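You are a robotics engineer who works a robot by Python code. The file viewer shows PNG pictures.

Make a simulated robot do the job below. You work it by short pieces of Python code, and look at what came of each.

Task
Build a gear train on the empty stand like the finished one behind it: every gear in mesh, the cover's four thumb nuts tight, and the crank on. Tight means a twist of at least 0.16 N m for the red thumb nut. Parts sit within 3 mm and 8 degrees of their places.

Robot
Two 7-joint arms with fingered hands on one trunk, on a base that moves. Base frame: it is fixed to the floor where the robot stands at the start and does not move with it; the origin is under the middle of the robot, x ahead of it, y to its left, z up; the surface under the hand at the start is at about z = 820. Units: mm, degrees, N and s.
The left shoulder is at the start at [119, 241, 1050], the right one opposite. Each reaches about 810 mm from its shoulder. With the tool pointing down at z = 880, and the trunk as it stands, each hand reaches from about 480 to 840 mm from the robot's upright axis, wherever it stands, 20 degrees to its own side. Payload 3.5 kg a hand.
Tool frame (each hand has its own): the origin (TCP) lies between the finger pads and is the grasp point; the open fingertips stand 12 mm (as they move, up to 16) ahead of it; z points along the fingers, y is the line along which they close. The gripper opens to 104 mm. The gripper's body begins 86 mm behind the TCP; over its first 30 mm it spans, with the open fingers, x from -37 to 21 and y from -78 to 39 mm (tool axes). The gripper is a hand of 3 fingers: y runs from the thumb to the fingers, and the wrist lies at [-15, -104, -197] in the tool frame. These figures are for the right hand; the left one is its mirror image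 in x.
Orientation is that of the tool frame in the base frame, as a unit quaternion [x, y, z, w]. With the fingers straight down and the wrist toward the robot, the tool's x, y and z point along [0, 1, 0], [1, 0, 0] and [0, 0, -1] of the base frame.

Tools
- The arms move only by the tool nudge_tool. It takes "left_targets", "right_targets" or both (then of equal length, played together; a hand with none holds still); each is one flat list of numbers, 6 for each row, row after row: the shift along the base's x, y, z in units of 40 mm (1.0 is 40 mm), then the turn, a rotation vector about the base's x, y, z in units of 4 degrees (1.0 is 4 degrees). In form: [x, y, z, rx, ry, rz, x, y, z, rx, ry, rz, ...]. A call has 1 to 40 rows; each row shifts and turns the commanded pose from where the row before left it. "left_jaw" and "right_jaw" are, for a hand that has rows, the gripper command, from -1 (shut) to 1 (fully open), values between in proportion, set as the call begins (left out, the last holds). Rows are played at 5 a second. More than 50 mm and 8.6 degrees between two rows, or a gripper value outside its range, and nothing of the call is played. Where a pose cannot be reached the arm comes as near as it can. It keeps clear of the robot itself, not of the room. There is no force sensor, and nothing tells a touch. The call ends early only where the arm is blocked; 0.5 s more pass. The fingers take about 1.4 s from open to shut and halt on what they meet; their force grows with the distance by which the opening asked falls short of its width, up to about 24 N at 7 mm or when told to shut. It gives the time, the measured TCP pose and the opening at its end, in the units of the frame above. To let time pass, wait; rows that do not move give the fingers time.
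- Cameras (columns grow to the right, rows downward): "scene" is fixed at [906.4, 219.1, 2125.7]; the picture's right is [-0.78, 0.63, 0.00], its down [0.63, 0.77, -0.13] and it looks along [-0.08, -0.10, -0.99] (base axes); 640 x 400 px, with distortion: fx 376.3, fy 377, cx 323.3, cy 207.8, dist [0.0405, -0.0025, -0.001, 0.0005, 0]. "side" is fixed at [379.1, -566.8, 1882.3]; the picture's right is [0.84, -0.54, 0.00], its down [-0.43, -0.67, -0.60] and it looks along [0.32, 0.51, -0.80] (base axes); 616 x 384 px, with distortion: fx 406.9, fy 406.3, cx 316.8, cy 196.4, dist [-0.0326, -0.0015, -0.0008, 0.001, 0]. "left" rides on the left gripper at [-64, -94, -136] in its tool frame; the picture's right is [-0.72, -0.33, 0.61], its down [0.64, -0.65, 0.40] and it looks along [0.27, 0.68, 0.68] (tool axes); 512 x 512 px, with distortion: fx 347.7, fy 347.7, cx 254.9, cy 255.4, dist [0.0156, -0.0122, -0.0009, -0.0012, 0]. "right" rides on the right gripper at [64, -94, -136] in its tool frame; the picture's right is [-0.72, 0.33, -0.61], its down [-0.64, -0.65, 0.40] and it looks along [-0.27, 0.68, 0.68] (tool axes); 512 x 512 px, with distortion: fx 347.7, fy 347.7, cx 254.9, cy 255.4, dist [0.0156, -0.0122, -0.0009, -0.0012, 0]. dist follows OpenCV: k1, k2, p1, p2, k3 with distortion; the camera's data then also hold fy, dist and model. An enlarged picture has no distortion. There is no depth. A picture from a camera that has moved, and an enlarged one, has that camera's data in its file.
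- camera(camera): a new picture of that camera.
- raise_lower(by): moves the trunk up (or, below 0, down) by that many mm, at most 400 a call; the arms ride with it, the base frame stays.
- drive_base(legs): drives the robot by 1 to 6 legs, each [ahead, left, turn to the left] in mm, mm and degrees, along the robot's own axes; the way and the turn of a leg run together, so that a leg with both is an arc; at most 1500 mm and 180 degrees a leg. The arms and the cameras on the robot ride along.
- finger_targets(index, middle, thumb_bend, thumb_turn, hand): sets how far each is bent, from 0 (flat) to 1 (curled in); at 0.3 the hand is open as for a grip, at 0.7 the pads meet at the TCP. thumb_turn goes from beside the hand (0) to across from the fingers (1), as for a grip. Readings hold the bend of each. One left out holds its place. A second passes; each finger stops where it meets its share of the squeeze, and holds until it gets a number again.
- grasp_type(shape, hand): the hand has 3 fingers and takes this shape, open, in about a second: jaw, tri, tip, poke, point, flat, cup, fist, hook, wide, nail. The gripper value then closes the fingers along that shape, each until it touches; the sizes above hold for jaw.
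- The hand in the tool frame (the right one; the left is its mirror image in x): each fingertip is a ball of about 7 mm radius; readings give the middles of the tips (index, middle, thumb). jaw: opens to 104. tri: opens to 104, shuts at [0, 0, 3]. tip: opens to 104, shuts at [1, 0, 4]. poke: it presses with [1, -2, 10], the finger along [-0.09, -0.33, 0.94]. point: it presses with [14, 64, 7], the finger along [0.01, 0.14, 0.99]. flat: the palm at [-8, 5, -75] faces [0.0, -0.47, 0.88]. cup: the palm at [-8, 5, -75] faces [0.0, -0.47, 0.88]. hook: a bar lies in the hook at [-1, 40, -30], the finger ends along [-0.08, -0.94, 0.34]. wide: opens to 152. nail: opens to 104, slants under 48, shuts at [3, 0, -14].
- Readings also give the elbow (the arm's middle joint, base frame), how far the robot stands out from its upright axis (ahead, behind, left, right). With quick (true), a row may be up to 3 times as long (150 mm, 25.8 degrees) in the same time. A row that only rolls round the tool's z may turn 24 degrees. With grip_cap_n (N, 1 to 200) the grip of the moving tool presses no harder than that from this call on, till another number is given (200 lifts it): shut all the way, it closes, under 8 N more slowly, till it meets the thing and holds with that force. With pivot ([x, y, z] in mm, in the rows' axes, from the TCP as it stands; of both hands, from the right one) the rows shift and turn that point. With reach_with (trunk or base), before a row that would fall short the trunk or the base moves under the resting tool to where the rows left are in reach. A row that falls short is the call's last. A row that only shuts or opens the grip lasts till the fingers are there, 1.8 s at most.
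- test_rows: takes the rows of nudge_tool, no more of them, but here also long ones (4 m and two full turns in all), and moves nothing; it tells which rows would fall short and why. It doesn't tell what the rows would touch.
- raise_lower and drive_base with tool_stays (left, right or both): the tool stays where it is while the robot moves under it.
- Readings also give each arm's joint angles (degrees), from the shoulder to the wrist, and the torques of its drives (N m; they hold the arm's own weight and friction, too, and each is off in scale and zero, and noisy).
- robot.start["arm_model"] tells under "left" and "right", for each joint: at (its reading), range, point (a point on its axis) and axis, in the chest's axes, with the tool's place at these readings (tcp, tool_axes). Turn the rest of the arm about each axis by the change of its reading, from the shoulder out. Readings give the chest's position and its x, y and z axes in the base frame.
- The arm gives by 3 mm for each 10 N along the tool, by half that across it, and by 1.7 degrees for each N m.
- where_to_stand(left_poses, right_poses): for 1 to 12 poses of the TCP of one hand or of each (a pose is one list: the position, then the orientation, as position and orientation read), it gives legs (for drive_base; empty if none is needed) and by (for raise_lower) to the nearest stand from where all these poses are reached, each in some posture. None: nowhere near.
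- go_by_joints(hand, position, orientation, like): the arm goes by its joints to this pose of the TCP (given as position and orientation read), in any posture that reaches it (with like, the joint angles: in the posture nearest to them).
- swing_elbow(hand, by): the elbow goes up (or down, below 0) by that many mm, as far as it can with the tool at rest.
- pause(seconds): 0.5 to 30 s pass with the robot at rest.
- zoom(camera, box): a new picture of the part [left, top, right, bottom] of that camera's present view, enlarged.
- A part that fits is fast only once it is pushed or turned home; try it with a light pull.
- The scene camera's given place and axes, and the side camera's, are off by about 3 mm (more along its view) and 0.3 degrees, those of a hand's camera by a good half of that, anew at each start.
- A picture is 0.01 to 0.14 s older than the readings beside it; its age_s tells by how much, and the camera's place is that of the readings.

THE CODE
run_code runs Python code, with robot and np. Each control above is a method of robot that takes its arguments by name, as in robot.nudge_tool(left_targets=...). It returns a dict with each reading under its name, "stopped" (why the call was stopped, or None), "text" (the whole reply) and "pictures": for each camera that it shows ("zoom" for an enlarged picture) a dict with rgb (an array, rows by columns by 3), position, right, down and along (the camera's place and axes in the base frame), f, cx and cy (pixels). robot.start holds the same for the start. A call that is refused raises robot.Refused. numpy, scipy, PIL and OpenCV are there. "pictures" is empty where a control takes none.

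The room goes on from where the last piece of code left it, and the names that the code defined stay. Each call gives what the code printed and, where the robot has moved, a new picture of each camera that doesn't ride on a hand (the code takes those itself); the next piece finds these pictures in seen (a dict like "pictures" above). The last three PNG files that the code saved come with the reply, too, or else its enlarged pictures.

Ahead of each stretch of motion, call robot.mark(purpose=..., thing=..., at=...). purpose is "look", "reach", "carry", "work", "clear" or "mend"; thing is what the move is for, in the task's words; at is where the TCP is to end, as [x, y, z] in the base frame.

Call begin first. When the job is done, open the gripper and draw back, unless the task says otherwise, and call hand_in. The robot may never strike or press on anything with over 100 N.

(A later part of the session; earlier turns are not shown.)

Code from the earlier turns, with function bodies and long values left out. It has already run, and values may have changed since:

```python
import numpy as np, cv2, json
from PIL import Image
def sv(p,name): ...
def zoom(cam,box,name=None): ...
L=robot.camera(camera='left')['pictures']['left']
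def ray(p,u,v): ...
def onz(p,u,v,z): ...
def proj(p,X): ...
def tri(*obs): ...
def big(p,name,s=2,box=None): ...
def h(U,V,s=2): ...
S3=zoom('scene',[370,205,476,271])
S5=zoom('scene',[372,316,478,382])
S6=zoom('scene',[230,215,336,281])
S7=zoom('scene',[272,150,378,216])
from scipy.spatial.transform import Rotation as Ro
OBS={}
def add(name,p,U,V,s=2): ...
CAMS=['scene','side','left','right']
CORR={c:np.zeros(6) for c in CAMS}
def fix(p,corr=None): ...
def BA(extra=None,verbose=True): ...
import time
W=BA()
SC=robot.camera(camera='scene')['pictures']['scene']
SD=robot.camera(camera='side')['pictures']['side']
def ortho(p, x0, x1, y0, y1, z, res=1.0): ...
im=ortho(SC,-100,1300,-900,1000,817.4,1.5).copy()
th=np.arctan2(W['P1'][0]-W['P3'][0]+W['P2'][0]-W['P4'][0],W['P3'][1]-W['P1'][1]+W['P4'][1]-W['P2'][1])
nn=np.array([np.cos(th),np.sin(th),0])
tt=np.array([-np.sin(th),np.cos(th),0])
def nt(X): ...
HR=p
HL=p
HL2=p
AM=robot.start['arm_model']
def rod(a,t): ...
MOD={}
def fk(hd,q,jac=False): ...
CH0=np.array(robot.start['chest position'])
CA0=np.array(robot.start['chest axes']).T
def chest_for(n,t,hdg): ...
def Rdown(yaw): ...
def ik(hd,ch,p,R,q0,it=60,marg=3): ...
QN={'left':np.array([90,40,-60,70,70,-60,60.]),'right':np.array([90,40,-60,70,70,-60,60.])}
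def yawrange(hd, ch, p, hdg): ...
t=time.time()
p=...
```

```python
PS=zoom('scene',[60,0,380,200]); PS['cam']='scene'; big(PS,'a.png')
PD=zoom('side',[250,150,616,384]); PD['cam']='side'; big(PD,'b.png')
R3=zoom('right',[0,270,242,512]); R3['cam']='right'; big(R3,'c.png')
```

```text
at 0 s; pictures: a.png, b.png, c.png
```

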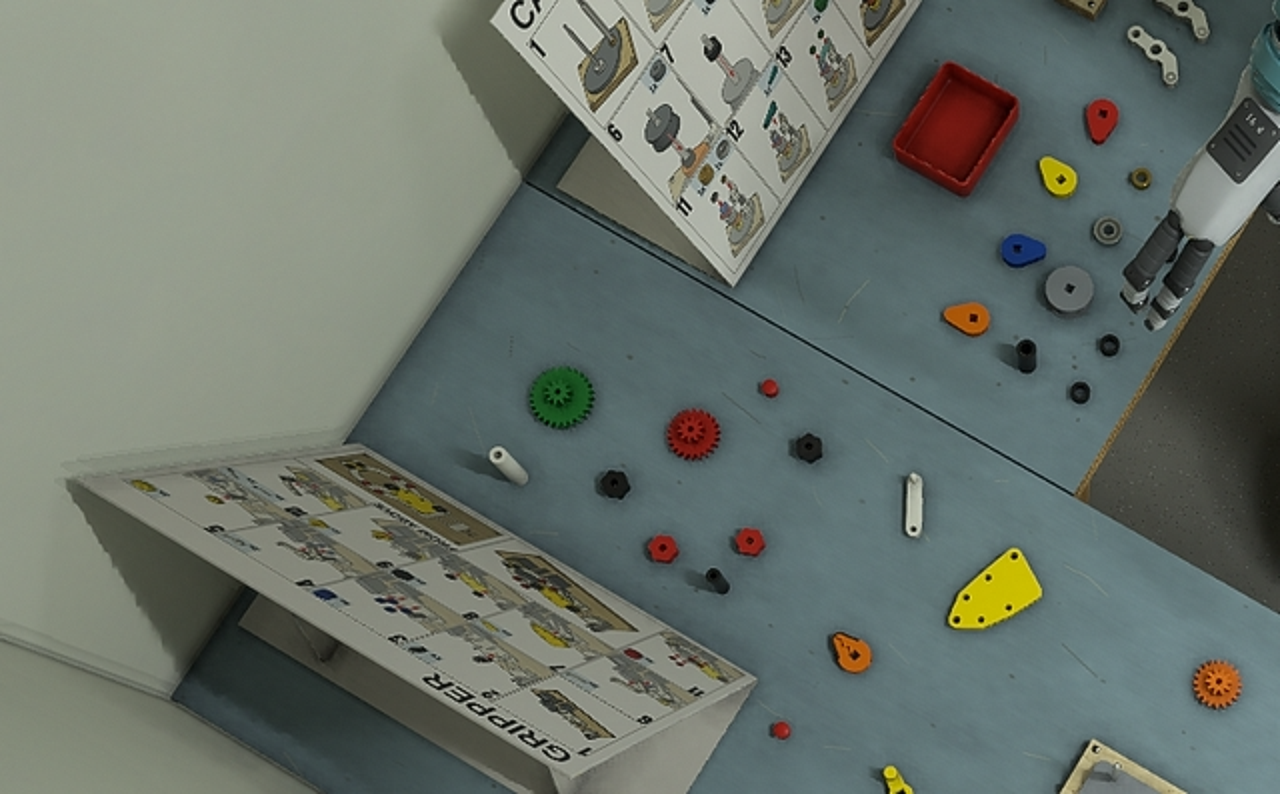

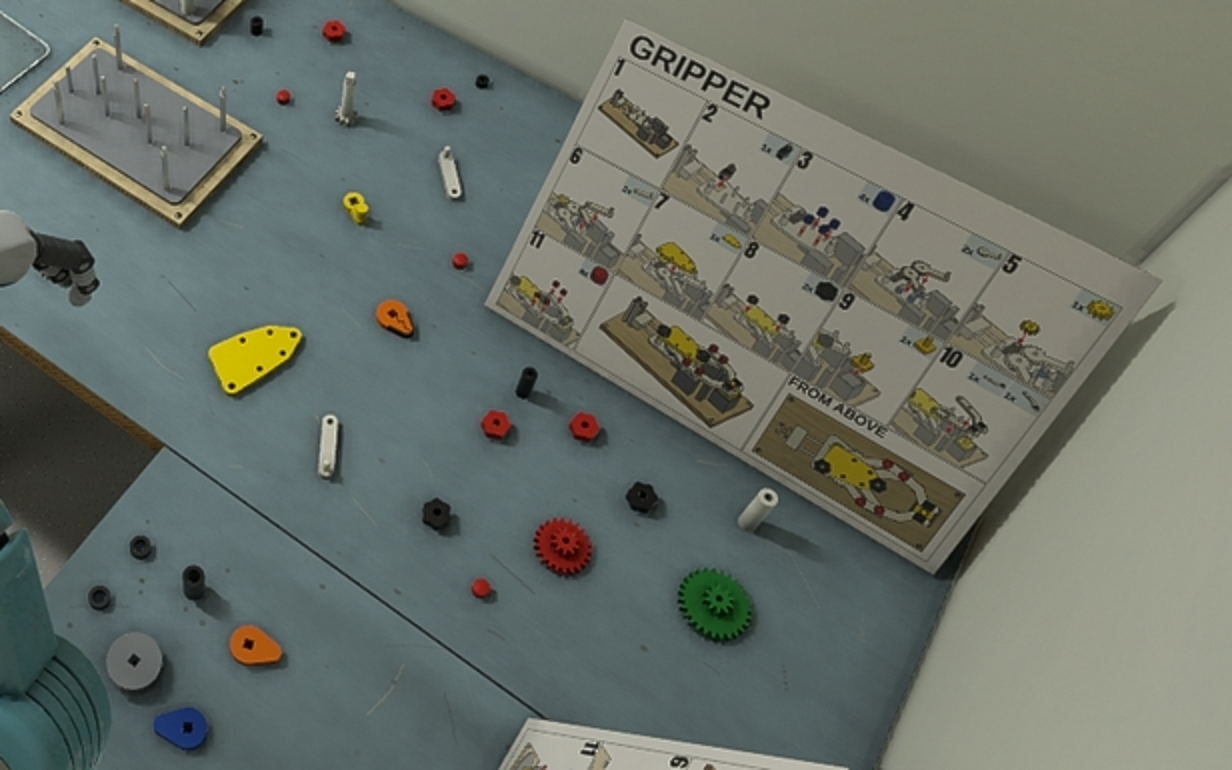

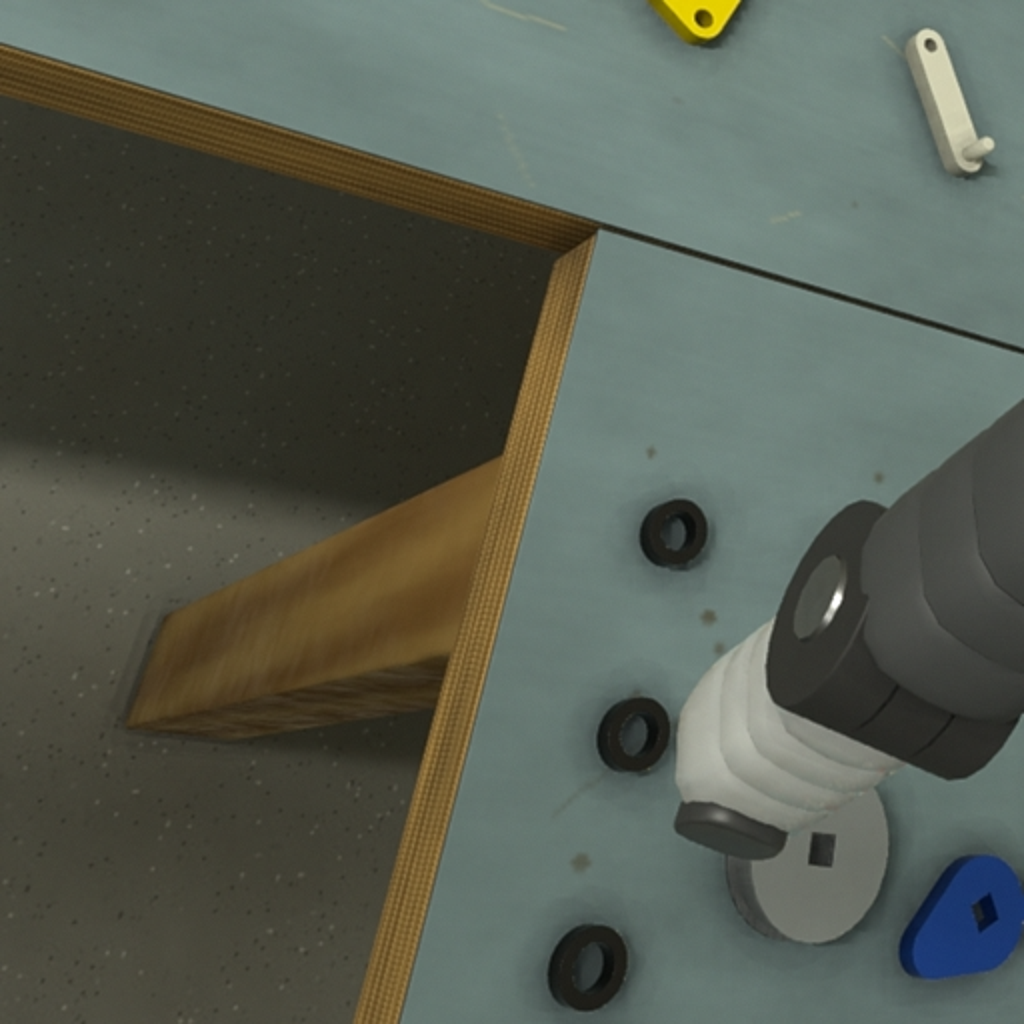

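```python
def T2(a,b): 
    X,e=tri((fix(PS),*h(*a)),(fix(PD),*h(*b))); return nt(X),e
print('p1 BL',T2((756,680),(486,302)),'TL',T2((570,777),(626,18)),'TR',T2((66,478),(1160,281)),'BR',T2((357,444),(936,568)))
print('p2 BL',T2((733,286),(528,718)))
for z in (1050,1100,1120): print(' p2 TL',nt(onz(fix(PS),*h(491,20),z)))
print('corner',T2((1075,493),(160,447)), nt(onz(fix(PS),*h(1230,235),817.4)))
print('side wall',nt(onz(fix(PS),*h(523,180),817.4)),'leg',nt(onz(fix(R3),*h(128,726),0)),nt(onz(fix(R3),*h(165,615),0)))
print('front leg',nt(onz(fix(dict(L,cam='left')),465,428,0)),nt(onz(fix(dict(L,cam='left')),452,445,0)))
for base in [(255,-55,30),(255,-55,25),(255,-55,20),(255,-55,10),(255,-55,5)]:
    ch=chest_for(*base); print(base)
    for k in 'P1 P2 P3 P4 orange k9 k18 k27 w2 w3 w4 gY gO gB gG nutA nutB knob'.split():
        p=W[k].copy()
        print('  ',k,[yawrange(hd,ch,p,base[2]) for hd in ('left','right')],end=';')
    print()
```

```text
p1 BL (array([ 800.69, -477.01,  825.  ]), [0.02, 0.02]) TL (array([ 949.99, -477.5 , 1083.65]), [0.24, 0.24]) TR (array([ 950.93, -900.85, 1083.22]), [3.84, 3.84]) BR (array([ 800.78, -896.43,  829.05]), [0.56, 0.56])
p2 BL (array([ 501.76, -688.79,  824.4 ]), [0.5, 0.5])
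 p2 TL [ 487.6  -863.28 1050.  ]
 p2 TL [ 508.02 -828.04 1100.  ]
 p2 TL [ 516.19 -813.95 1120.  ]
corner (array([ 508.37, -323.59,  816.86]), [1.27, 1.27]) [ 225.43 -327.13  817.4 ]
side wall [ 511.03 -913.78  817.4 ] leg [ 406.31 -362.45    0.  ] [ 473.62 -360.33    0.  ]
front leg [547.89 143.54   0.  ] [550.24 206.72   0.  ]
(255, -55, 30)
   P1 [[-130, 5], None];   P2 [[-95, 0], [-115, 215]];   P3 [[-195, 95], [-105, 240]];   P4 [[-130, 70], [-120, 190]];   orange [[-155, 65], [-110, 235]];   k9 [None, [-75, 45]];   k18 [None, [-85, 100]];   k27 [[-15, 55], None];   w2 [[-30, 45], None];   w3 [None, None];   w4 [None, [-140, 15]];   gY [[-65, 100], None];   gO [[-180, 5], None];   gB [[-195, 125], [35, 105]];   gG [None, [-170, 25]];   nutA [None, [-75, 80]];   nutB [None, [-100, 75]];   knob [[-215, 120], [-45, 180]];
(255, -55, 25)
   P1 [[-150, 20], None];   P2 [[-110, 20], [-125, 215]];   P3 [[-230, 105], [-100, 240]];   P4 [[-145, 90], [-100, 165]];   orange [[-180, 90], [-115, 235]];   k9 [None, [-60, 35]];   k18 [[-50, 5], [-70, 90]];   k27 [[-30, 70], None];   w2 [[-45, 60], None];   w3 [None, None];   w4 [None, [-140, 15]];   gY [[-75, 115], None];   gO [[-205, 20], None];   gB [[-190, 115], None];   gG [None, [-165, 30]];   nutA [None, [-65, 70]];   nutB [None, [-90, 65]];   knob [[-210, 110], [-25, 160]];
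(255, -55, 20)
   P1 [[-170, 45], [-115, 220]];   P2 [[-125, 35], [-130, 200]];   P3 [[-230, 115], [-95, 235]];   P4 [[-165, 115], [-80, 150]];   orange [[-220, 110], [-110, 220]];   k9 [None, [-45, 25]];   k18 [[-65, 25], [-55, 80]];   k27 [[-40, 80], None];   w2 [[-55, 75], None];   w3 [[15, 35], None];   w4 [None, [-135, 15]];   gY [[-85, 125], None];   gO [[-235, 35], None];   gB [[-190, 100], None];   gG [None, [-165, 30]];   nutA [None, [-50, 55]];   nutB [None, [-75, 55]];   knob [None, [-5, 140]];
(255, -55, 10)
   P1 [[-240, 85], [-120, 220]];   P2 [[-155, 75], [-105, 140]];   P3 [[-230, 105], [-50, 160]];   P4 [[-220, 115], [-40, 115]];   orange [[-230, 110], [-65, 155]];   k9 [None, None];   k18 [[-95, 60], [-25, 50]];   k27 [[-55, 100], None];   w2 [[-75, 95], None];   w3 [[-15, 70], None];   w4 [None, [-120, 10]];   gY [[-105, 150], None];   gO [None, None];   gB [None, None];   gG [None, [-155, 30]];   nutA [[-50, 10], [-15, 20]];   nutB [None, [-50, 30]];   knob [None, [35, 100]];
(255, -55, 5)
   P1 [[-245, 95], [-115, 215]];   P2 [[-175, 100], [-85, 125]];   P3 [None, [-30, 140]];   P4 [[-225, 110], [-20, 100]];   orange [[-230, 100], [-45, 135]];   k9 [None, None];   k18 [[-105, 70], [5, 30]];   k27 [[-60, 110], None];   w2 [[-80, 105], None];   w3 [[-20, 80], None];   w4 [None, [-110, 5]];   gY [[-115, 160], None];   gO [None, None];   gB [None, None];   gG [None, [-145, 25]];   nutA [[-70, 25], None];   nutB [None, [-30, 15]];   knob [None, None];
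at 0 s; pictures: none, as the robot has not moved
```

```python
def arc(x,y,thd):
    t=np.radians(thd)
    V=np.eye(2) if abs(t)<1e-6 else np.array([[np.sin(t),-(1-np.cos(t))],[1-np.cos(t),np.sin(t)]])/t
    return [*np.linalg.solve(V,[x,y]),thd]
g=nn*252+tt*(-52); leg=arc(g[0],g[1],25); print(g,leg)
robot.mark(purpose='reach',thing='gear train parts on the bench',at=[740.,139.,1122.])
r=robot.drive_base(legs=[[float(v) for v in leg]])
print(r['text']); ST=r
```

```text
[254.42  38.44   0.  ] [np.float64(258.75834462863867), np.float64(-17.680973353009495), 25]
time: 2.2
left_position: [508.6, 423.2, 1145.4]
left_orientation: [0.532, 0.847, 0.001, 0.0]
left_grip_width: 103.7
left_shape: jaw
left_bend: [0.3, 0.3, 0.3, 0.97]
left_fingertips: [[-6.0, 57.4, 2.9], [10.9, 58.4, 4.0], [0.4, -58.9, 1.8]]
left_joint angles: [140.1, 54.3, -59.2, 120.3, 103.6, -115.2, 68.6]
left_joint torques: [6.74, -2.41, 3.02, -2.47, -0.7, 0.32, -0.03]
left_elbow: [294.6, 581.9, 1174.2]
right_position: [735.6, 143.1, 1121.4]
right_orientation: [0.532, 0.847, -0.001, 0.0]
right_grip_width: 103.5
right_shape: jaw
right_bend: [0.3, 0.3, 0.3, 0.97]
right_fingertips: [[6.2, 58.0, 3.6], [-11.1, 58.6, 3.9], [-0.1, -58.9, 1.9]]
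right_joint angles: [128.5, 29.4, -60.1, 108.4, 84.3, -115.2, 74.3]
right_joint torques: [8.08, -0.76, 5.63, -2.53, -0.28, 0.22, 0.06]
right_elbow: [743.7, -133.6, 1167.6]
trunk travel left (down, up): [-150.0, 604.0]
robot x, y, heading: [252.8, 39.8, 25.8]
stands out: [556.0, 240.0, 543.0, 437.0]
chest position: [342.6, 83.1, 1056.1]
chest axes: [[0.8659, 0.4157, -0.2782], [-0.4328, 0.9015, -0.0002], [0.2507, 0.1205, 0.9605]]
at 2 s; pictures: scene, side
```

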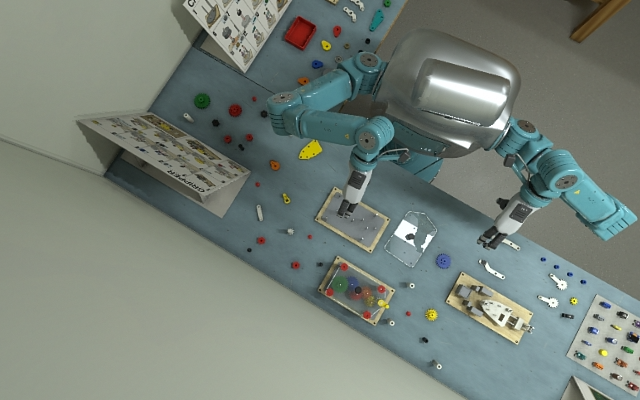

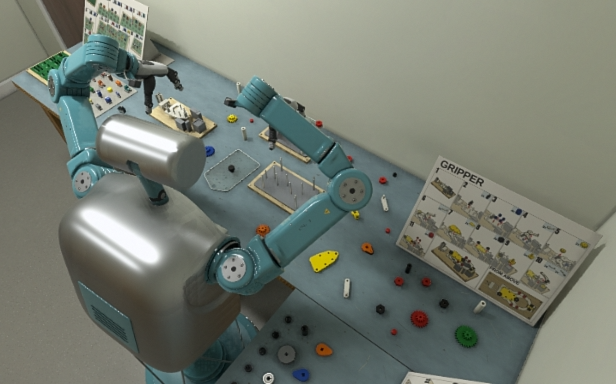

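```python
def cam(c):
    r=robot.camera(camera=c); p=r['pictures'][c]; p['cam']=c; return p
def zoom(c,box,name=None):
    p=robot.zoom(camera=c,box=[int(round(b)) for b in box])['pictures']['zoom']; p['cam']=c
    if name: sv(p,name)
    return p
L2=cam('left'); R4=cam('right')
Image.fromarray(np.hstack([L2['rgb'],R4['rgb']])).save('a.png')
print(robot.camera(camera='left').keys())
```

```text
dict_keys(['stopped', 'text', 'taken', 'pictures'])
at 2 s; pictures: a.png
```

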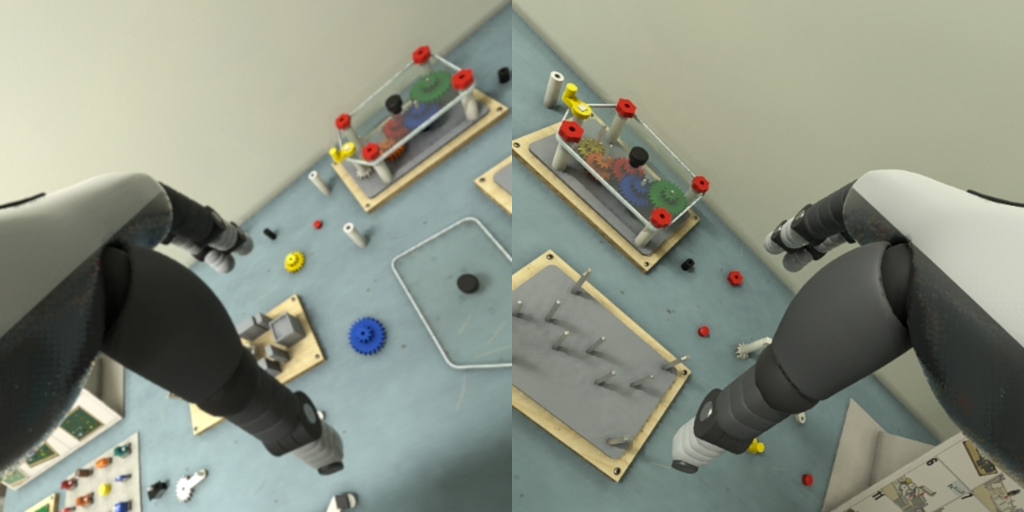

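```python
R5=zoom('right',[0,60,200,260]); big(R5,'a.png')
R6=zoom('right',[0,245,240,485]); big(R6,'b.png')
L3=zoom('left',[300,30,512,242]); big(L3,'c.png')
for p,ks in ((R5,'mN1 mN2 mN3 mN4 mSq m2 m3 w2'),(R6,'s1 s2 s4 P1 P2 P4 green blue red orange yellow k18 nutA m1'),(L3,'mN1 mN2 mN3 mN4 m1 m3 w1 w2')):
    print([(k,np.round((proj(fix(p),W[k])[0]+.5)*2-.5).tolist()) for k in ks.split()])
```

```text
[('mN1', [764.0, 797.0]), ('mN2', [969.0, 627.0]), ('mN3', [309.0, 354.0]), ('mN4', [589.0, 235.0]), ('mSq', [361.0, 245.0]), ('m2', [935.0, 806.0]), ('m3', [27.0, 433.0]), ('w2', [236.0, 85.0])]
[('s1', [448.0, 959.0]), ('s2', [733.0, 541.0]), ('s4', [164.0, 47.0]), ('P1', [505.0, 816.0]), ('P2', [746.0, 473.0]), ('P4', [328.0, 105.0]), ('green', [594.0, 556.0]), ('blue', [431.0, 541.0]), ('red', [389.0, 393.0]), ('orange', [233.0, 371.0]), ('yellow', [198.0, 240.0]), ('k18', [757.0, 72.0]), ('nutA', [954.0, 136.0]), ('m1', [572.0, 79.0])]
[('mN1', [777.0, 222.0]), ('mN2', [578.0, 104.0]), ('mN3', [334.0, 573.0]), ('mN4', [199.0, 428.0]), ('m1', [959.0, 378.0]), ('m3', [325.0, 842.0]), ('w1', [232.0, 948.0]), ('w2', [60.0, 695.0])]
at 2 s; pictures: a.png, b.png, c.png
```

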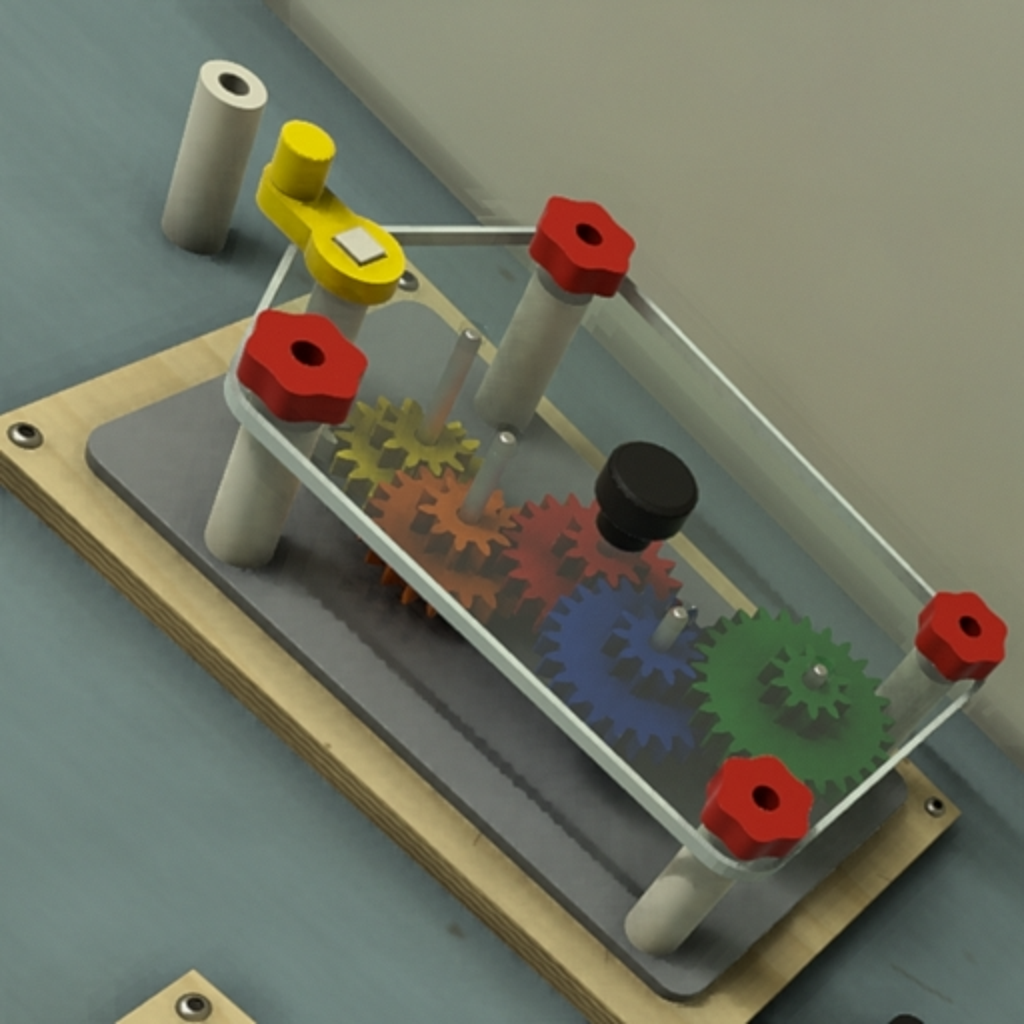

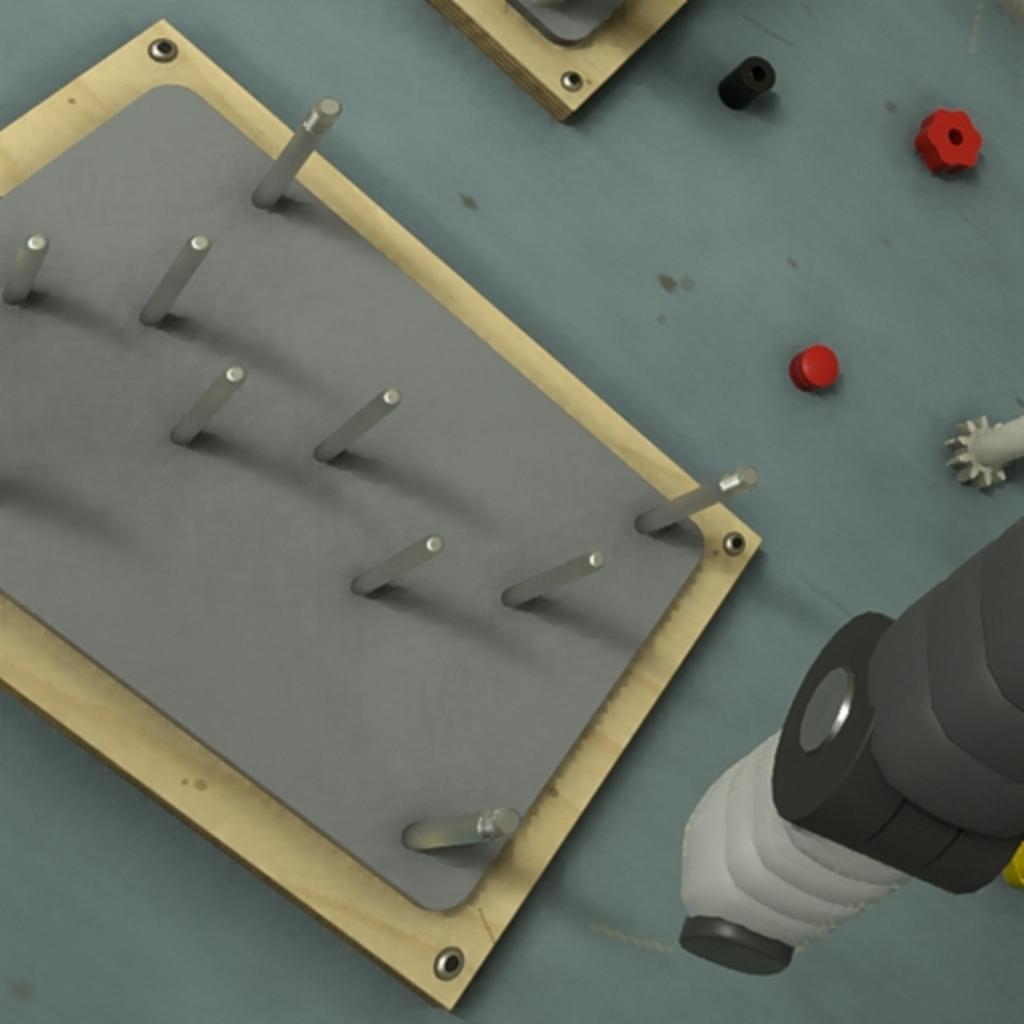

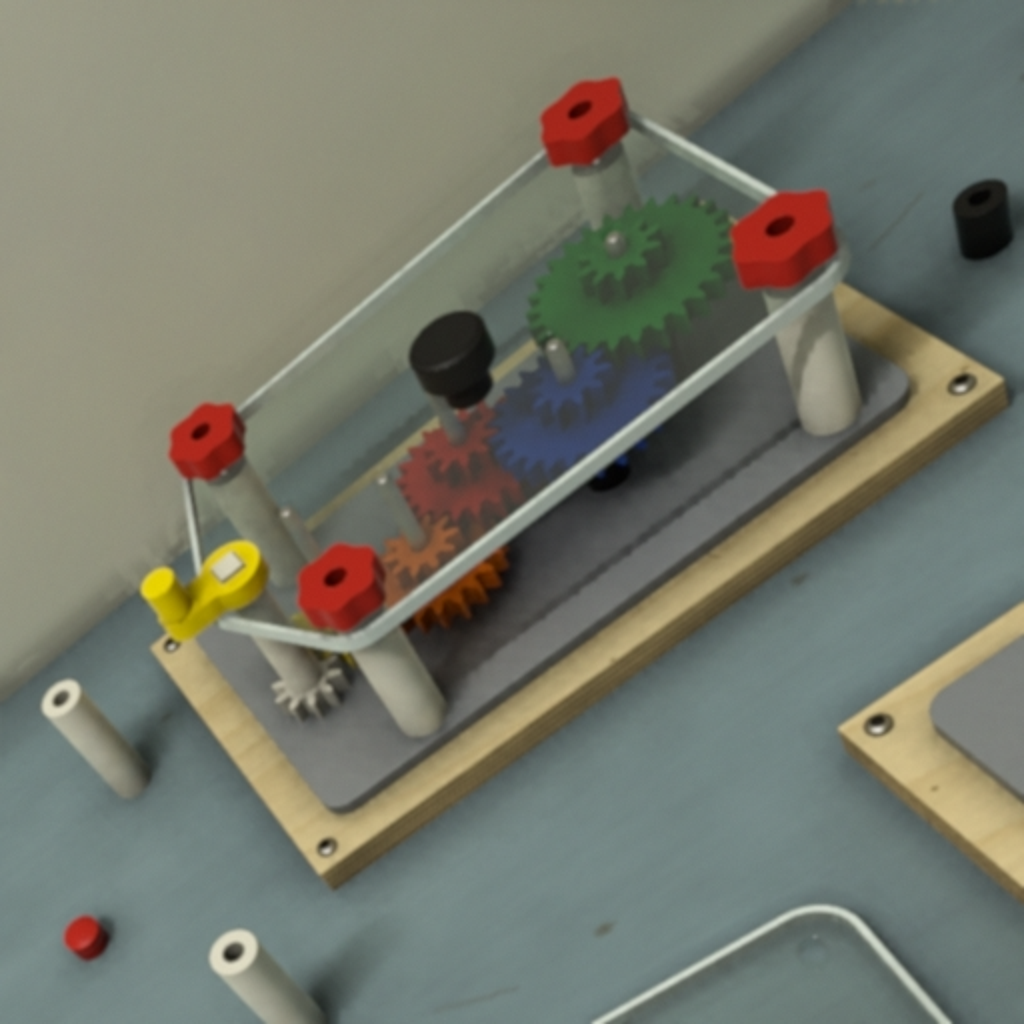

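```python
for k,a in {'mN1':(765,798),'mN2':(969,626),'mN3':(308,353),'mN4':(588,234),'mSq':(360,244),'m2':(936,804),'m3':(26,434),'w2':(233,84),'mK':(308,141),'mG':(819,671),'mB':(679,613),'mO':(506,437),'s4':(193,1004)}.items(): add(k,R5,*a)
for k,a in {'s1':(450,962),'s2':(735,543),'s4':(163,49),'P1':(507,821),'P2':(749,476),'P4':(330,106),'green':(597,559),'blue':(435,544),'red':(391,396),'orange':(235,374),'yellow':(200,243),'white':(37,242),'k18':(759,73),'nutA':(955,137),'m1':(572,80),'d1':(668,283)}.items(): add(k,R6,*a)
for k,a in {'mN1':(780,226),'mN2':(580,109),'mN3':(335,577),'mN4':(200,431),'m1':(961,383),'m3':(326,846),'w1':(233,951),'w2':(61,697),'s4':(877,723),'mSq':(228,566),'k18':(979,197),'mK':(159,585),'d9':(604,929)}.items(): add(k,L3,*a)
from scipy.sparse import lil_matrix
def BA(extra=None):
    names=[k for k,v in OBS.items() if len(set(tuple(np.round(o[0]['position'])) for o in v))>1]
    idx={k:i for i,k in enumerate(names)}
    X0=np.array([tri(*[(fix(p),u,v) for p,u,v in OBS[k]])[0] for k in names])
    poses={}; O=[]
    for k in names:
        for p,u,v in OBS[k]:
            key=(p['cam'],)+tuple(np.round(p['position'],1))
            M=np.stack([p['right'],p['down'],p['along']],1); U,_,Vt=np.linalg.svd(M); M=U@Vt
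            if key not in poses: poses[key]=(len(poses),CAMS.index(p['cam']),np.array(p['position']),M)
            o,d=ray(p,u,v); dc=np.linalg.solve(np.stack([p['right'],p['down'],p['along']],1),d)
            O.append((idx[k],poses[key][0],dc[0]/dc[2],dc[1]/dc[2],p.get('sig',0.25 if CAMS.index(p['cam'])<2 else 0.2)))
    O=np.array(O); oi=O[:,0].astype(int); op=O[:,1].astype(int)
    PV=sorted(poses.values(),key=lambda a:a[0]); pc=np.array([a[1] for a in PV]); pp=np.array([a[2] for a in PV]); pM=np.array([a[3] for a in PV]); nP=len(PV)
    sig=np.array([[3,3,5,.3,.3,.3]]*2+[[1.7,1.7,2.5,.18,.18,.18]]*2)
    psig=np.where((pc<2)[:,None],1e-3,np.array([.25,.25,.25,.04,.04,.04]))
    grps=[([idx[g] for g in grp if g in idx],s) for grp,s in ((['s1','s2','s3','s4','m1','m2','m3','gs'],.2),(['P1','P2','P3','P4'],.2),(['green','blue','red','orange','yellow','mG','mB','mO'],.2),(['nutA','nutB','nutC','nutD','bn1'],.2),(['w1','w2','w3','w4'],.2),(['gG','gR','gB','gY'],.2),([n for n in names if n[0]=='d' and n[1].isdigit()],.5))]
    def res(x):
        c=x[:24].reshape(4,6); e=x[24:24+6*nP].reshape(nP,6); X=x[24+6*nP:].reshape(-1,3)
        cc=c[pc]+e*psig; pos=pp+np.einsum('nij,nj->ni',pM,cc[:,:3]); M=pM@Ro.from_rotvec(np.radians(cc[:,3:])).as_matrix()
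        v=np.einsum('nji,nj->ni',M[op],X[oi]-pos[op])
        r=[((v[:,:2]-O[:,2:4]*v[:,2:])/O[:,4:5]).ravel(),(c/sig).ravel(),e.ravel()]
        for g,s in grps: r.append((X[g,2]-X[g,2].mean())/s)
        if extra: r.append(extra(dict(zip(CAMS,c)),dict(zip(names,X))))
        return np.concatenate(r)
    x=np.concatenate([np.concatenate([CORR[c] for c in CAMS]),np.zeros(6*nP),X0.ravel()])
    for it in range(6):
        r=res(x); J=np.stack([(res(x+1e-4*e)-r)/1e-4 for e in np.eye(len(x))],1)
        w=(1+(r/2)**2)**-.25; Jw=J*w[:,None]; x=x-np.linalg.solve(Jw.T@Jw,Jw.T@(r*w))
    cov=np.linalg.inv(Jw.T@Jw); i=24+6*nP+3*idx['red']; r=res(x)
    CORR.update(dict(zip(CAMS,x[:24].reshape(4,6))))
    print('rms',np.sqrt(np.mean(r[:2*len(O)]**2)).round(2),'sd red',np.sqrt(np.diag(cov)[i:i+3]),'pose dev max',np.abs(x[24:24+6*nP]).max().round(2)); print(CORR)
    return dict(zip(names,x[24+6*nP:].reshape(-1,3)))
t=time.time(); W.update(BA()); print(time.time()-t)
for k in 'P1 P3 red k9 k18 k27 gG d1'.split(): print(k,W[k])
```

```text
rms 0.56 sd red [1.33 1.09 1.64] pose dev max 0.78
{'scene': array([ 2.33,  0.9 ,  1.7 ,  0.07, -0.  , -0.04]), 'side': array([-1.04,  2.78,  4.76,  0.36,  0.16,  0.05]), 'left': array([-1.28, -0.3 ,  0.23, -0.15,  0.26,  0.07]), 'right': array([ 1.52,  0.44,  1.1 ,  0.08,  0.04, -0.04])}
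0.36765456199645996
P1 [729.11  95.41 901.89]
P3 [682.07 223.14 901.95]
red [751.88 187.43 895.36]
k9 [1086.01   42.31  828.22]
k18 [927.   233.88 836.78]
k27 [814.15 639.98 845.41]
gG [ 892.52 -486.32  835.66]
d1 [868.64 185.83 819.11]
at 2 s; pictures: none, as the robot has not moved
```

```python
def pose(hd,r=None):
    r=r or ST
    return np.array(r[hd+'_position'],float),Ro.from_quat(r[hd+'_orientation']).as_matrix()
def tips(hd,r=None):
    r=r or ST; p,R=pose(hd,r); return np.array(r[hd+'_fingertips'])@R.T+p
RAW={}
def look(c,X,half,full=None):
    # enlarged picture around the point X, +-half mm
    p=fix(full or cam(c)); uv=proj(p,X)[0]; d=(np.array(X)-p['position'])@p['along']; s=half*p['f']/d
    H,Wd=p['rgb'].shape[:2]; s=max(s,H/12)
    sx=s*Wd/H
    u=np.clip(uv[0],sx,Wd-sx); v=np.clip(uv[1],s,H-s)
    return zoom(c,[u-sx,v-s,u+sx,v+s])
def crop(p,X,half,size=320,curves=(),marks=(),gamma=1.0):
    q=fix(p); uv=proj(q,X)[0]; d=(np.array(X)-q['position'])@q['along']; s=half*q['f']/d
    k=size/(2*s); A=np.array([[k,0,size/2-k*uv[0]],[0,k,size/2-k*uv[1]]])
    im=cv2.warpAffine(p['rgb'],A,(size,size),flags=cv2.INTER_CUBIC)
    if gamma!=1: im=(255*(im/255.)**gamma).astype(np.uint8)
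    im=np.ascontiguousarray(im)
    for cv in curves:
        for w in proj(q,cv)@A[:,:2].T+A[:,2]:
            if 0<=w[0]<size-1 and 0<=w[1]<size-1: cv2.circle(im,(int(round(w[0]*8)),int(round(w[1]*8))),6,(255,0,255),-1,cv2.LINE_AA,3)
    for m in marks:
        w=proj(q,m)[0]@A[:,:2].T+A[:,2]; cv2.drawMarker(im,(int(round(w[0])),int(round(w[1]))),(0,255,255),cv2.MARKER_CROSS,9,1)
    return im,(p,A)
def circ(C,r,ax=(0,0,1),n=24):
    ax=np.array(ax,float); ax/=np.linalg.norm(ax); a=np.cross(ax,[.3,.9,.1]); a/=np.linalg.norm(a); b=np.cross(ax,a)
    t=np.linspace(0,2*np.pi,n,endpoint=False); return np.array(C)+r*(np.outer(np.cos(t),a)+np.outer(np.sin(t),b))
TILES=[]
def mont(tiles,name='a.png',cols=4):
    global TILES
    s=tiles[0][0].shape[0]; rows=(len(tiles)+cols-1)//cols; cols=min(cols,len(tiles))
    im=np.zeros((rows*s,cols*s,3),np.uint8); TILES=[]
    for i,(t,(p,A)) in enumerate(tiles):
        r,c=divmod(i,cols); im[r*s:(r+1)*s,c*s:(c+1)*s]=t; TILES.append((c*s,r*s,s,p,A))
    Image.fromarray(im).save(name)
def pix(U,V,tiles=None):
    for x0,y0,s,p,A in (tiles or TILES):
        if x0<=U<x0+s and y0<=V<y0+s:
            return p,(U-x0-A[0,2])/A[0,0],(V-y0-A[1,2])/A[1,1]
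def fp(U,V,tiles=None):
    p,u,v=pix(U,V,tiles); return fix(p),u,v
tl=[]
for hd,c,idxs in (('right','right',(0,2)),('left','left',(0,2)),('left','side',(0,2)),('right','side',(2,)),('left','scene',(0,))):
    for i in idxs:
        X=tips(hd)[i]; p=look(c,X,20)
        tl.append(crop(p,X,20,curves=[circ(T,7,T-p['position']) for T in tips(hd)]))
mont(tl)
```

```text
at 2 s; pictures: a.png
```

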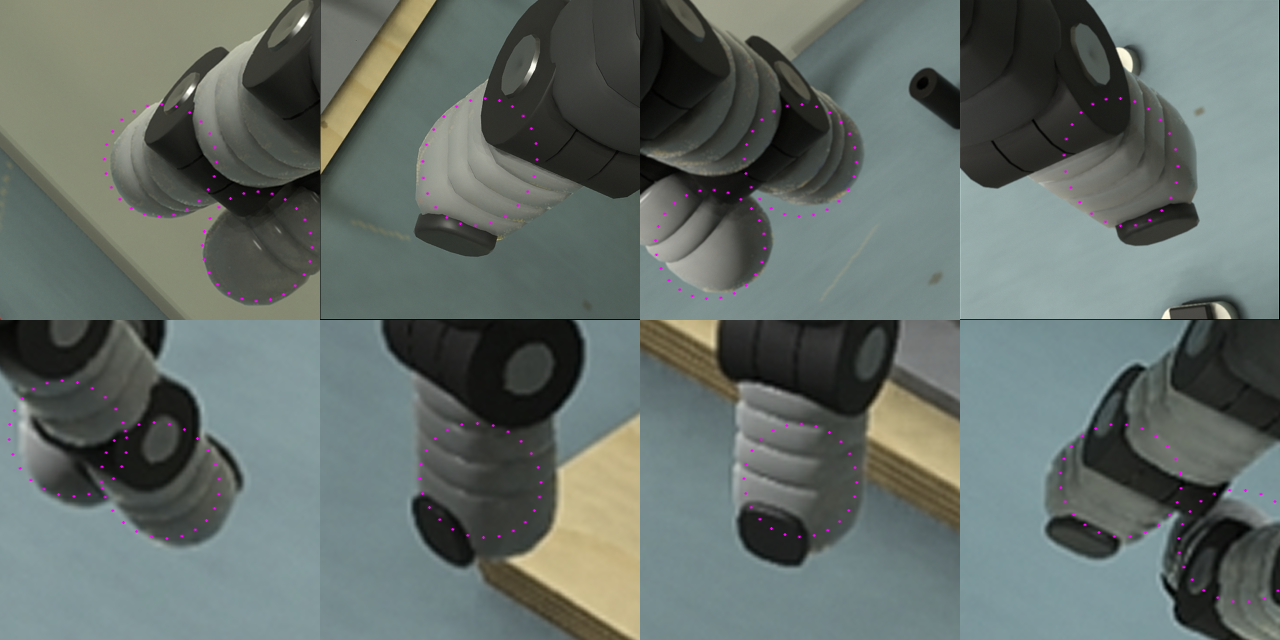

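```python
from scipy.spatial.transform import Slerp
YB=np.degrees(th)
def Ry(yaw_rel): return Rdown(YB+yaw_rel)
def P(n,t,z): return nn*n+tt*t+np.array([0,0,z])
def jawv(o): return float(np.clip(-1+2*o/104.,-1,1))
def plan(p0,R0,wps,vmax=45,wmax=8,vend=None,acc=16,blend=35):
    # wps: (pos,R[,vmax of the leg]); gives poses, one for each row
    pts=[(np.array(p0,float),Ro.from_matrix(R0))]+[(np.array(w[0],float),Ro.from_matrix(w[1])) for w in wps]
    vs=[w[2] if len(w)>2 else vmax for w in wps]
    Pp=[pts[0][0]]; Q=[pts[0][1].as_quat()]; V=[vs[0]]
    for (a,Ra),(b,Rb),v in zip(pts[:-1],pts[1:],vs):
        rv=(Rb*Ra.inv()).as_rotvec(); L=max(np.linalg.norm(b-a),np.degrees(np.linalg.norm(rv))*vmax/wmax); n=max(1,int(np.ceil(L/1.0)))
        s=np.arange(1,n+1)/n
        qs=(Ro.from_rotvec(np.outer(s,rv))*Ra).as_quat()
        for si,q in zip(s,qs):
            Pp.append(a+(b-a)*si); Q.append(q if q@Q[-1]>0 else -q); V.append(v)
    Pp=np.array(Pp);Q=np.array(Q);V=np.array(V,float);N=len(Pp)
    if len(wps)>1 and blend>0:
        P2=Pp.copy();Q2=Q.copy()
        for i in range(N):
            w=min(blend,i//2,(N-1-i)//2)
            if w: P2[i]=Pp[i-w:i+w+1].mean(0); Q2[i]=Q[i-w:i+w+1].mean(0)
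        Pp=P2;Q=Q2
    Rs=Ro.from_quat(Q)
    ds=np.maximum(np.linalg.norm(np.diff(Pp,axis=0),axis=1),np.degrees((Rs[1:]*Rs[:-1].inv()).magnitude())*vmax/wmax)+1e-9
    V[0]=0;V[-1]=0
    if N==2: return [(Pp[-1],Rs[-1].as_matrix())]
    for i in range(1,N): V[i]=min(V[i],np.sqrt(V[i-1]**2+2*acc*ds[i-1]))
    for i in range(N-2,-1,-1): V[i]=min(V[i],np.sqrt(V[i+1]**2+2*acc*ds[i]))
    T=np.concatenate([[0],np.cumsum(2*ds/(V[1:]+V[:-1]))]); n=max(1,int(np.ceil(T[-1]-.05)))
    ts=np.linspace(0,T[-1],n+1)[1:]; ts[-1]=T[-1]
    sl=Slerp(T,Rs)
    return [(np.array([np.interp(t,T,Pp[:,j]) for j in range(3)]),sl(t).as_matrix()) for t in ts]
def torows(p0,R0,poses):
    rows=[]
    for p,R in poses:
        rows.append(np.concatenate([(p-p0)/40,np.degrees(Ro.from_matrix(R@R0.T).as_rotvec())/4])); p0,R0=p,R
    return rows
def tilt(R): return np.degrees(np.arccos(np.clip(-R[2,2],-1,1)))
def yawof(R): return (np.degrees(np.arctan2(R[1,1],R[0,1]))-YB+180)%360-180
def show(hd,r=None):
    r=r or ST; p,R=pose(hd,r)
    print(hd,'t=%.1f'%r['time'],'pos',p,'nt',nt(p)[:2],'yaw %.1f tilt %.2f'%(yawof(R),tilt(R)),'open',r[hd+'_grip_width'],'tips',r[hd+'_fingertips'],'\n   q',r[hd+'_joint angles'],'tau',r[hd+'_joint torques'],'elbow',nt(np.array(r[hd+'_elbow'])).round(),'STOP '+str(r['stopped']) if r['stopped'] else '')
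HIST=[]
def play(rows,jaw=None,cap=None,test=False,quiet=False,**kw):
    global ST
    n=max(len(v) for v in rows.values()); assert n<=40,n
    a={hd+'_targets':[float(x) for x in np.concatenate(list(v)+[np.zeros(6)]*(n-len(v)))] for hd,v in rows.items()}
    if test:
        r=robot.test_rows(**a); print('rows',n,r['text']); return r
    for hd,o in (jaw or {}).items(): a[hd+'_jaw']=jawv(o)
    if cap: a['grip_cap_n']=cap
    r=robot.nudge_tool(**a,**kw); ST=r; HIST.append({k:v for k,v in r.items() if k!='pictures'})
    for hd in rows:
        if not quiet or r['stopped']: show(hd)
    if r['stopped'] or 'short' in r['text']: print(r['text'].split('time:')[0], r['text'][-300:])
    return r
def go(moves,jaw=None,cap=None,test=False,quiet=False,**pk):
    rows={}
    for hd,wps in moves.items():
        p0,R0=pose(hd); rows[hd]=torows(p0,R0,plan(p0,R0,wps,**pk))
    return play(rows,jaw,cap,test,quiet)
def mark(purpose,thing,at): robot.mark(purpose=purpose,thing=thing,at=[float(round(v,1)) for v in at])
ZT=np.mean([W[k][2] for k in W if k[0]=='d' and k[1].isdigit()]); print('table',ZT)
R=Ry(0); tg=W['k18']-R@[-2.5,0,0]; tg[2]=ZT+55
mv={'right':[(tg+[-15,-5,110],R),(tg,R)]}
r=go(mv,test=True)
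```

```text
table 818.7906705581099
rows 11 every row is in reach
right fingertips at the last pose, as now bent (base frame): [[978.0, 261.0, 871.0], [985.0, 245.0, 870.0], [870.0, 215.0, 872.0]]
at 2 s; pictures: scene, side
```

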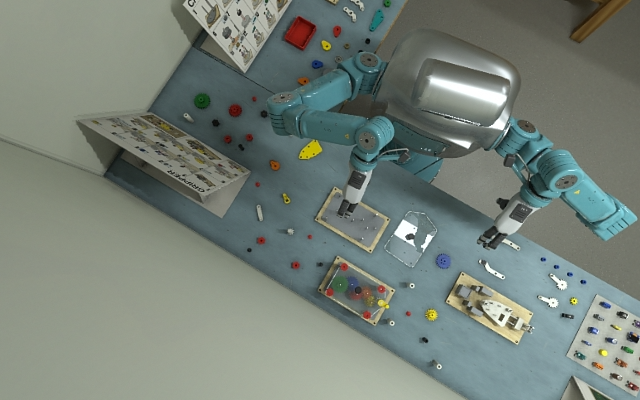

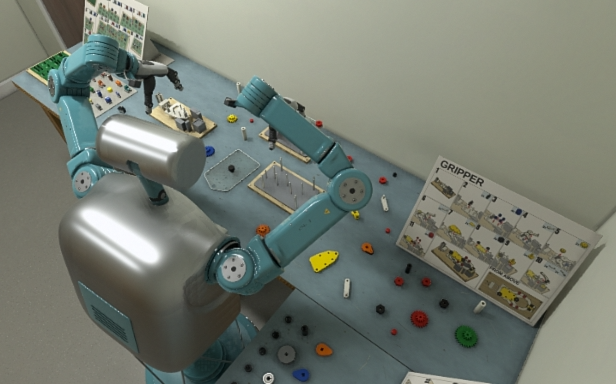

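```python
tg[2]=ZT+45; mv={'right':[(tg+[-15,-5,120],R),(tg,R)]}
mark('reach','18 mm black spacer sleeve',tg)
r=go(mv,jaw={'right':26}); print(tg); print(r['pictures'].keys())
C=cam('right'); big(C,'a.png')
tl=[]
for c in ('right','side','scene'):
    X=W['k18']+[0,0,15]; p=look(c,X,45)
    tl.append(crop(p,X,45,420,curves=[circ(T,7,T-p['position']) for T in tips('right')],marks=[W['k18']]))
mont(tl,'b.png')
```

```text
right t=4.9 pos [926.  235.2 862.7] nt [950.17 -99.85] yaw 0.1 tilt 0.26 open 24.4 tips [[5.9, 20.7, 3.6], [-10.8, 20.0, 4.3], [-0.1, -20.7, 2.8]] 
   q [106.6, 23.7, -88.6, 79.9, 56.8, -74.3, 65.6] tau [11.07, 0.25, 7.34, 0.94, -0.28, 0.38, 0.08] elbow [ 688. -347. 1051.] 
[926.14 236.23 863.79]
dict_keys([])
at 5 s; pictures: scene, side, a.png, b.png
```

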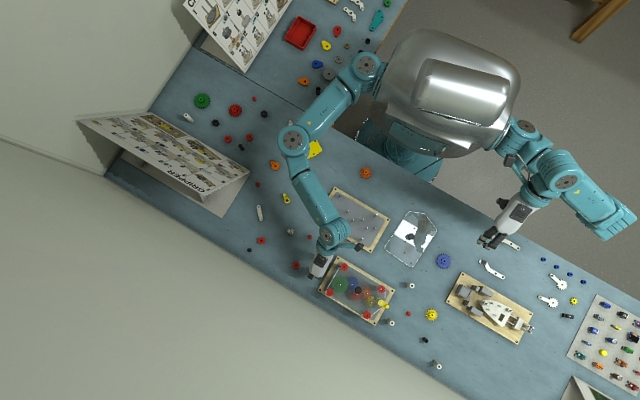

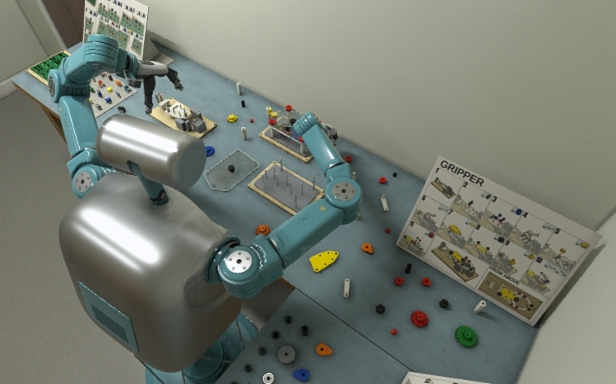

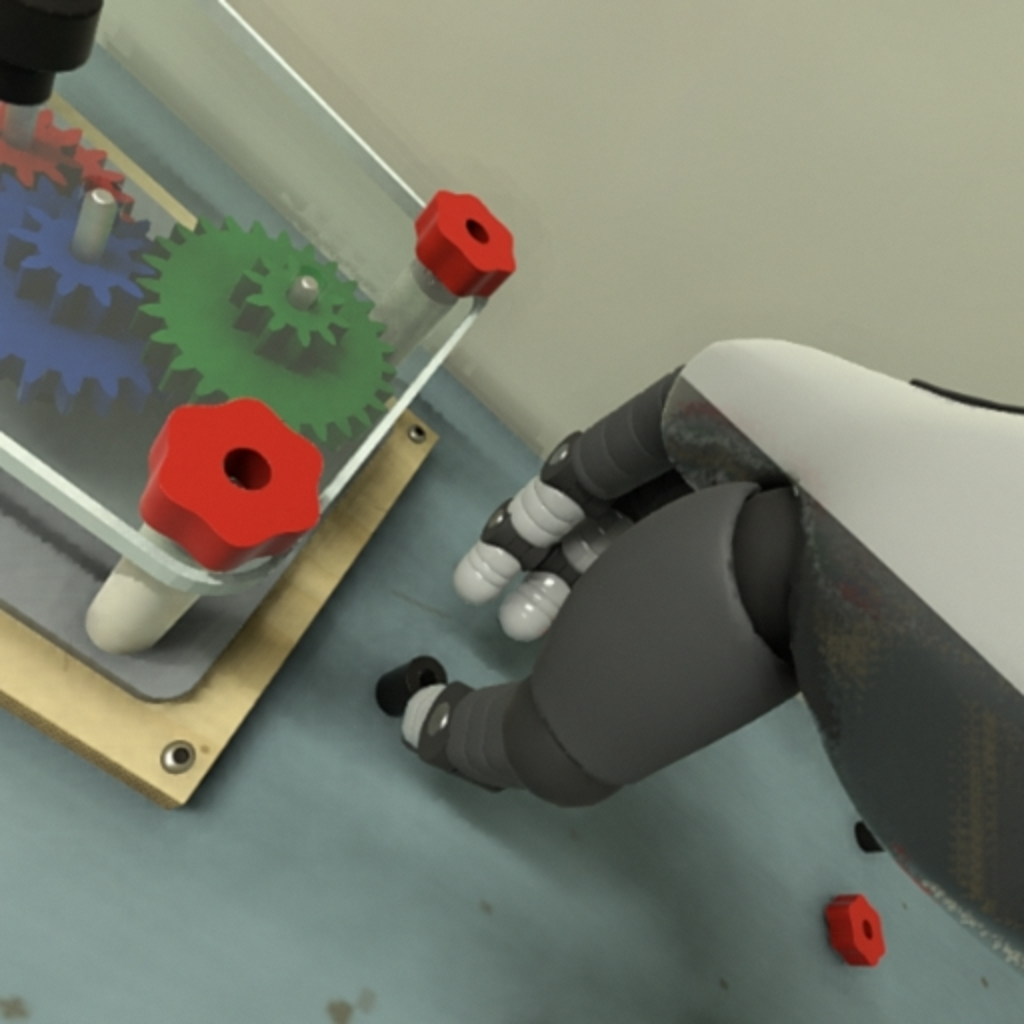

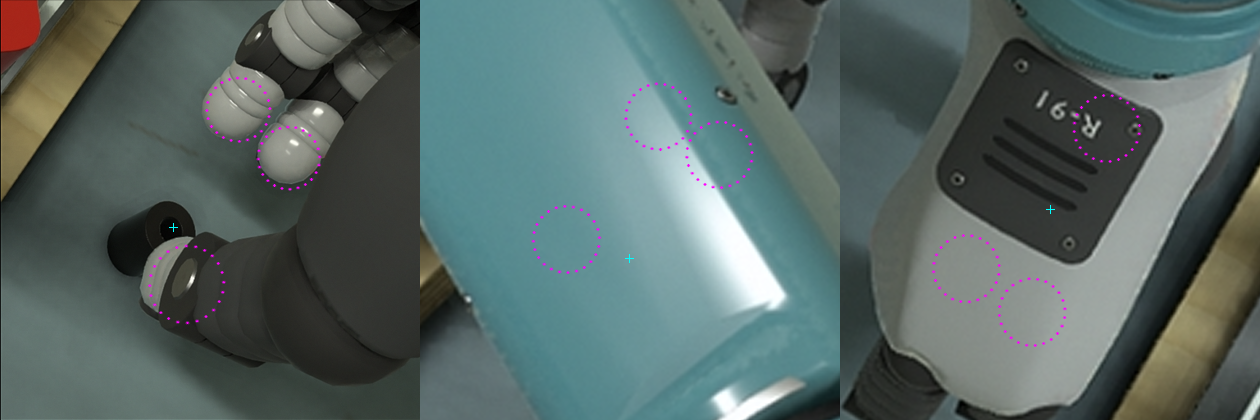

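```python
def lm(c,names,half=9,size=200,cols=6,name='a.png',gamma=.7,pts=None):
    C=cam(c); tl=[]; used=[]
    for k in names:
        X=(pts or W)[k] if isinstance(k,str) else k
        uv=proj(fix(C),X)[0]
        if not (3<uv[0]<C['rgb'].shape[1]-3 and 3<uv[1]<C['rgb'].shape[0]-3): continue
        p=look(c,X,half,C); t=crop(p,X,half,size,gamma=gamma); cv2.putText(t[0],str(k)[:8],(3,13),0,.45,(255,255,0),1); tl.append(t); used.append(k)
    mont(tl,name,cols); return tl
PT=dict(W); PT['idx'],PT['mid'],PT['thb']=tips('right')
tl=lm('right','mN1 mN2 mG mB m1 m2 nutA k18 d1 d3 idx mid'.split(),pts=PT)
```

```text
at 5 s; pictures: a.png
```

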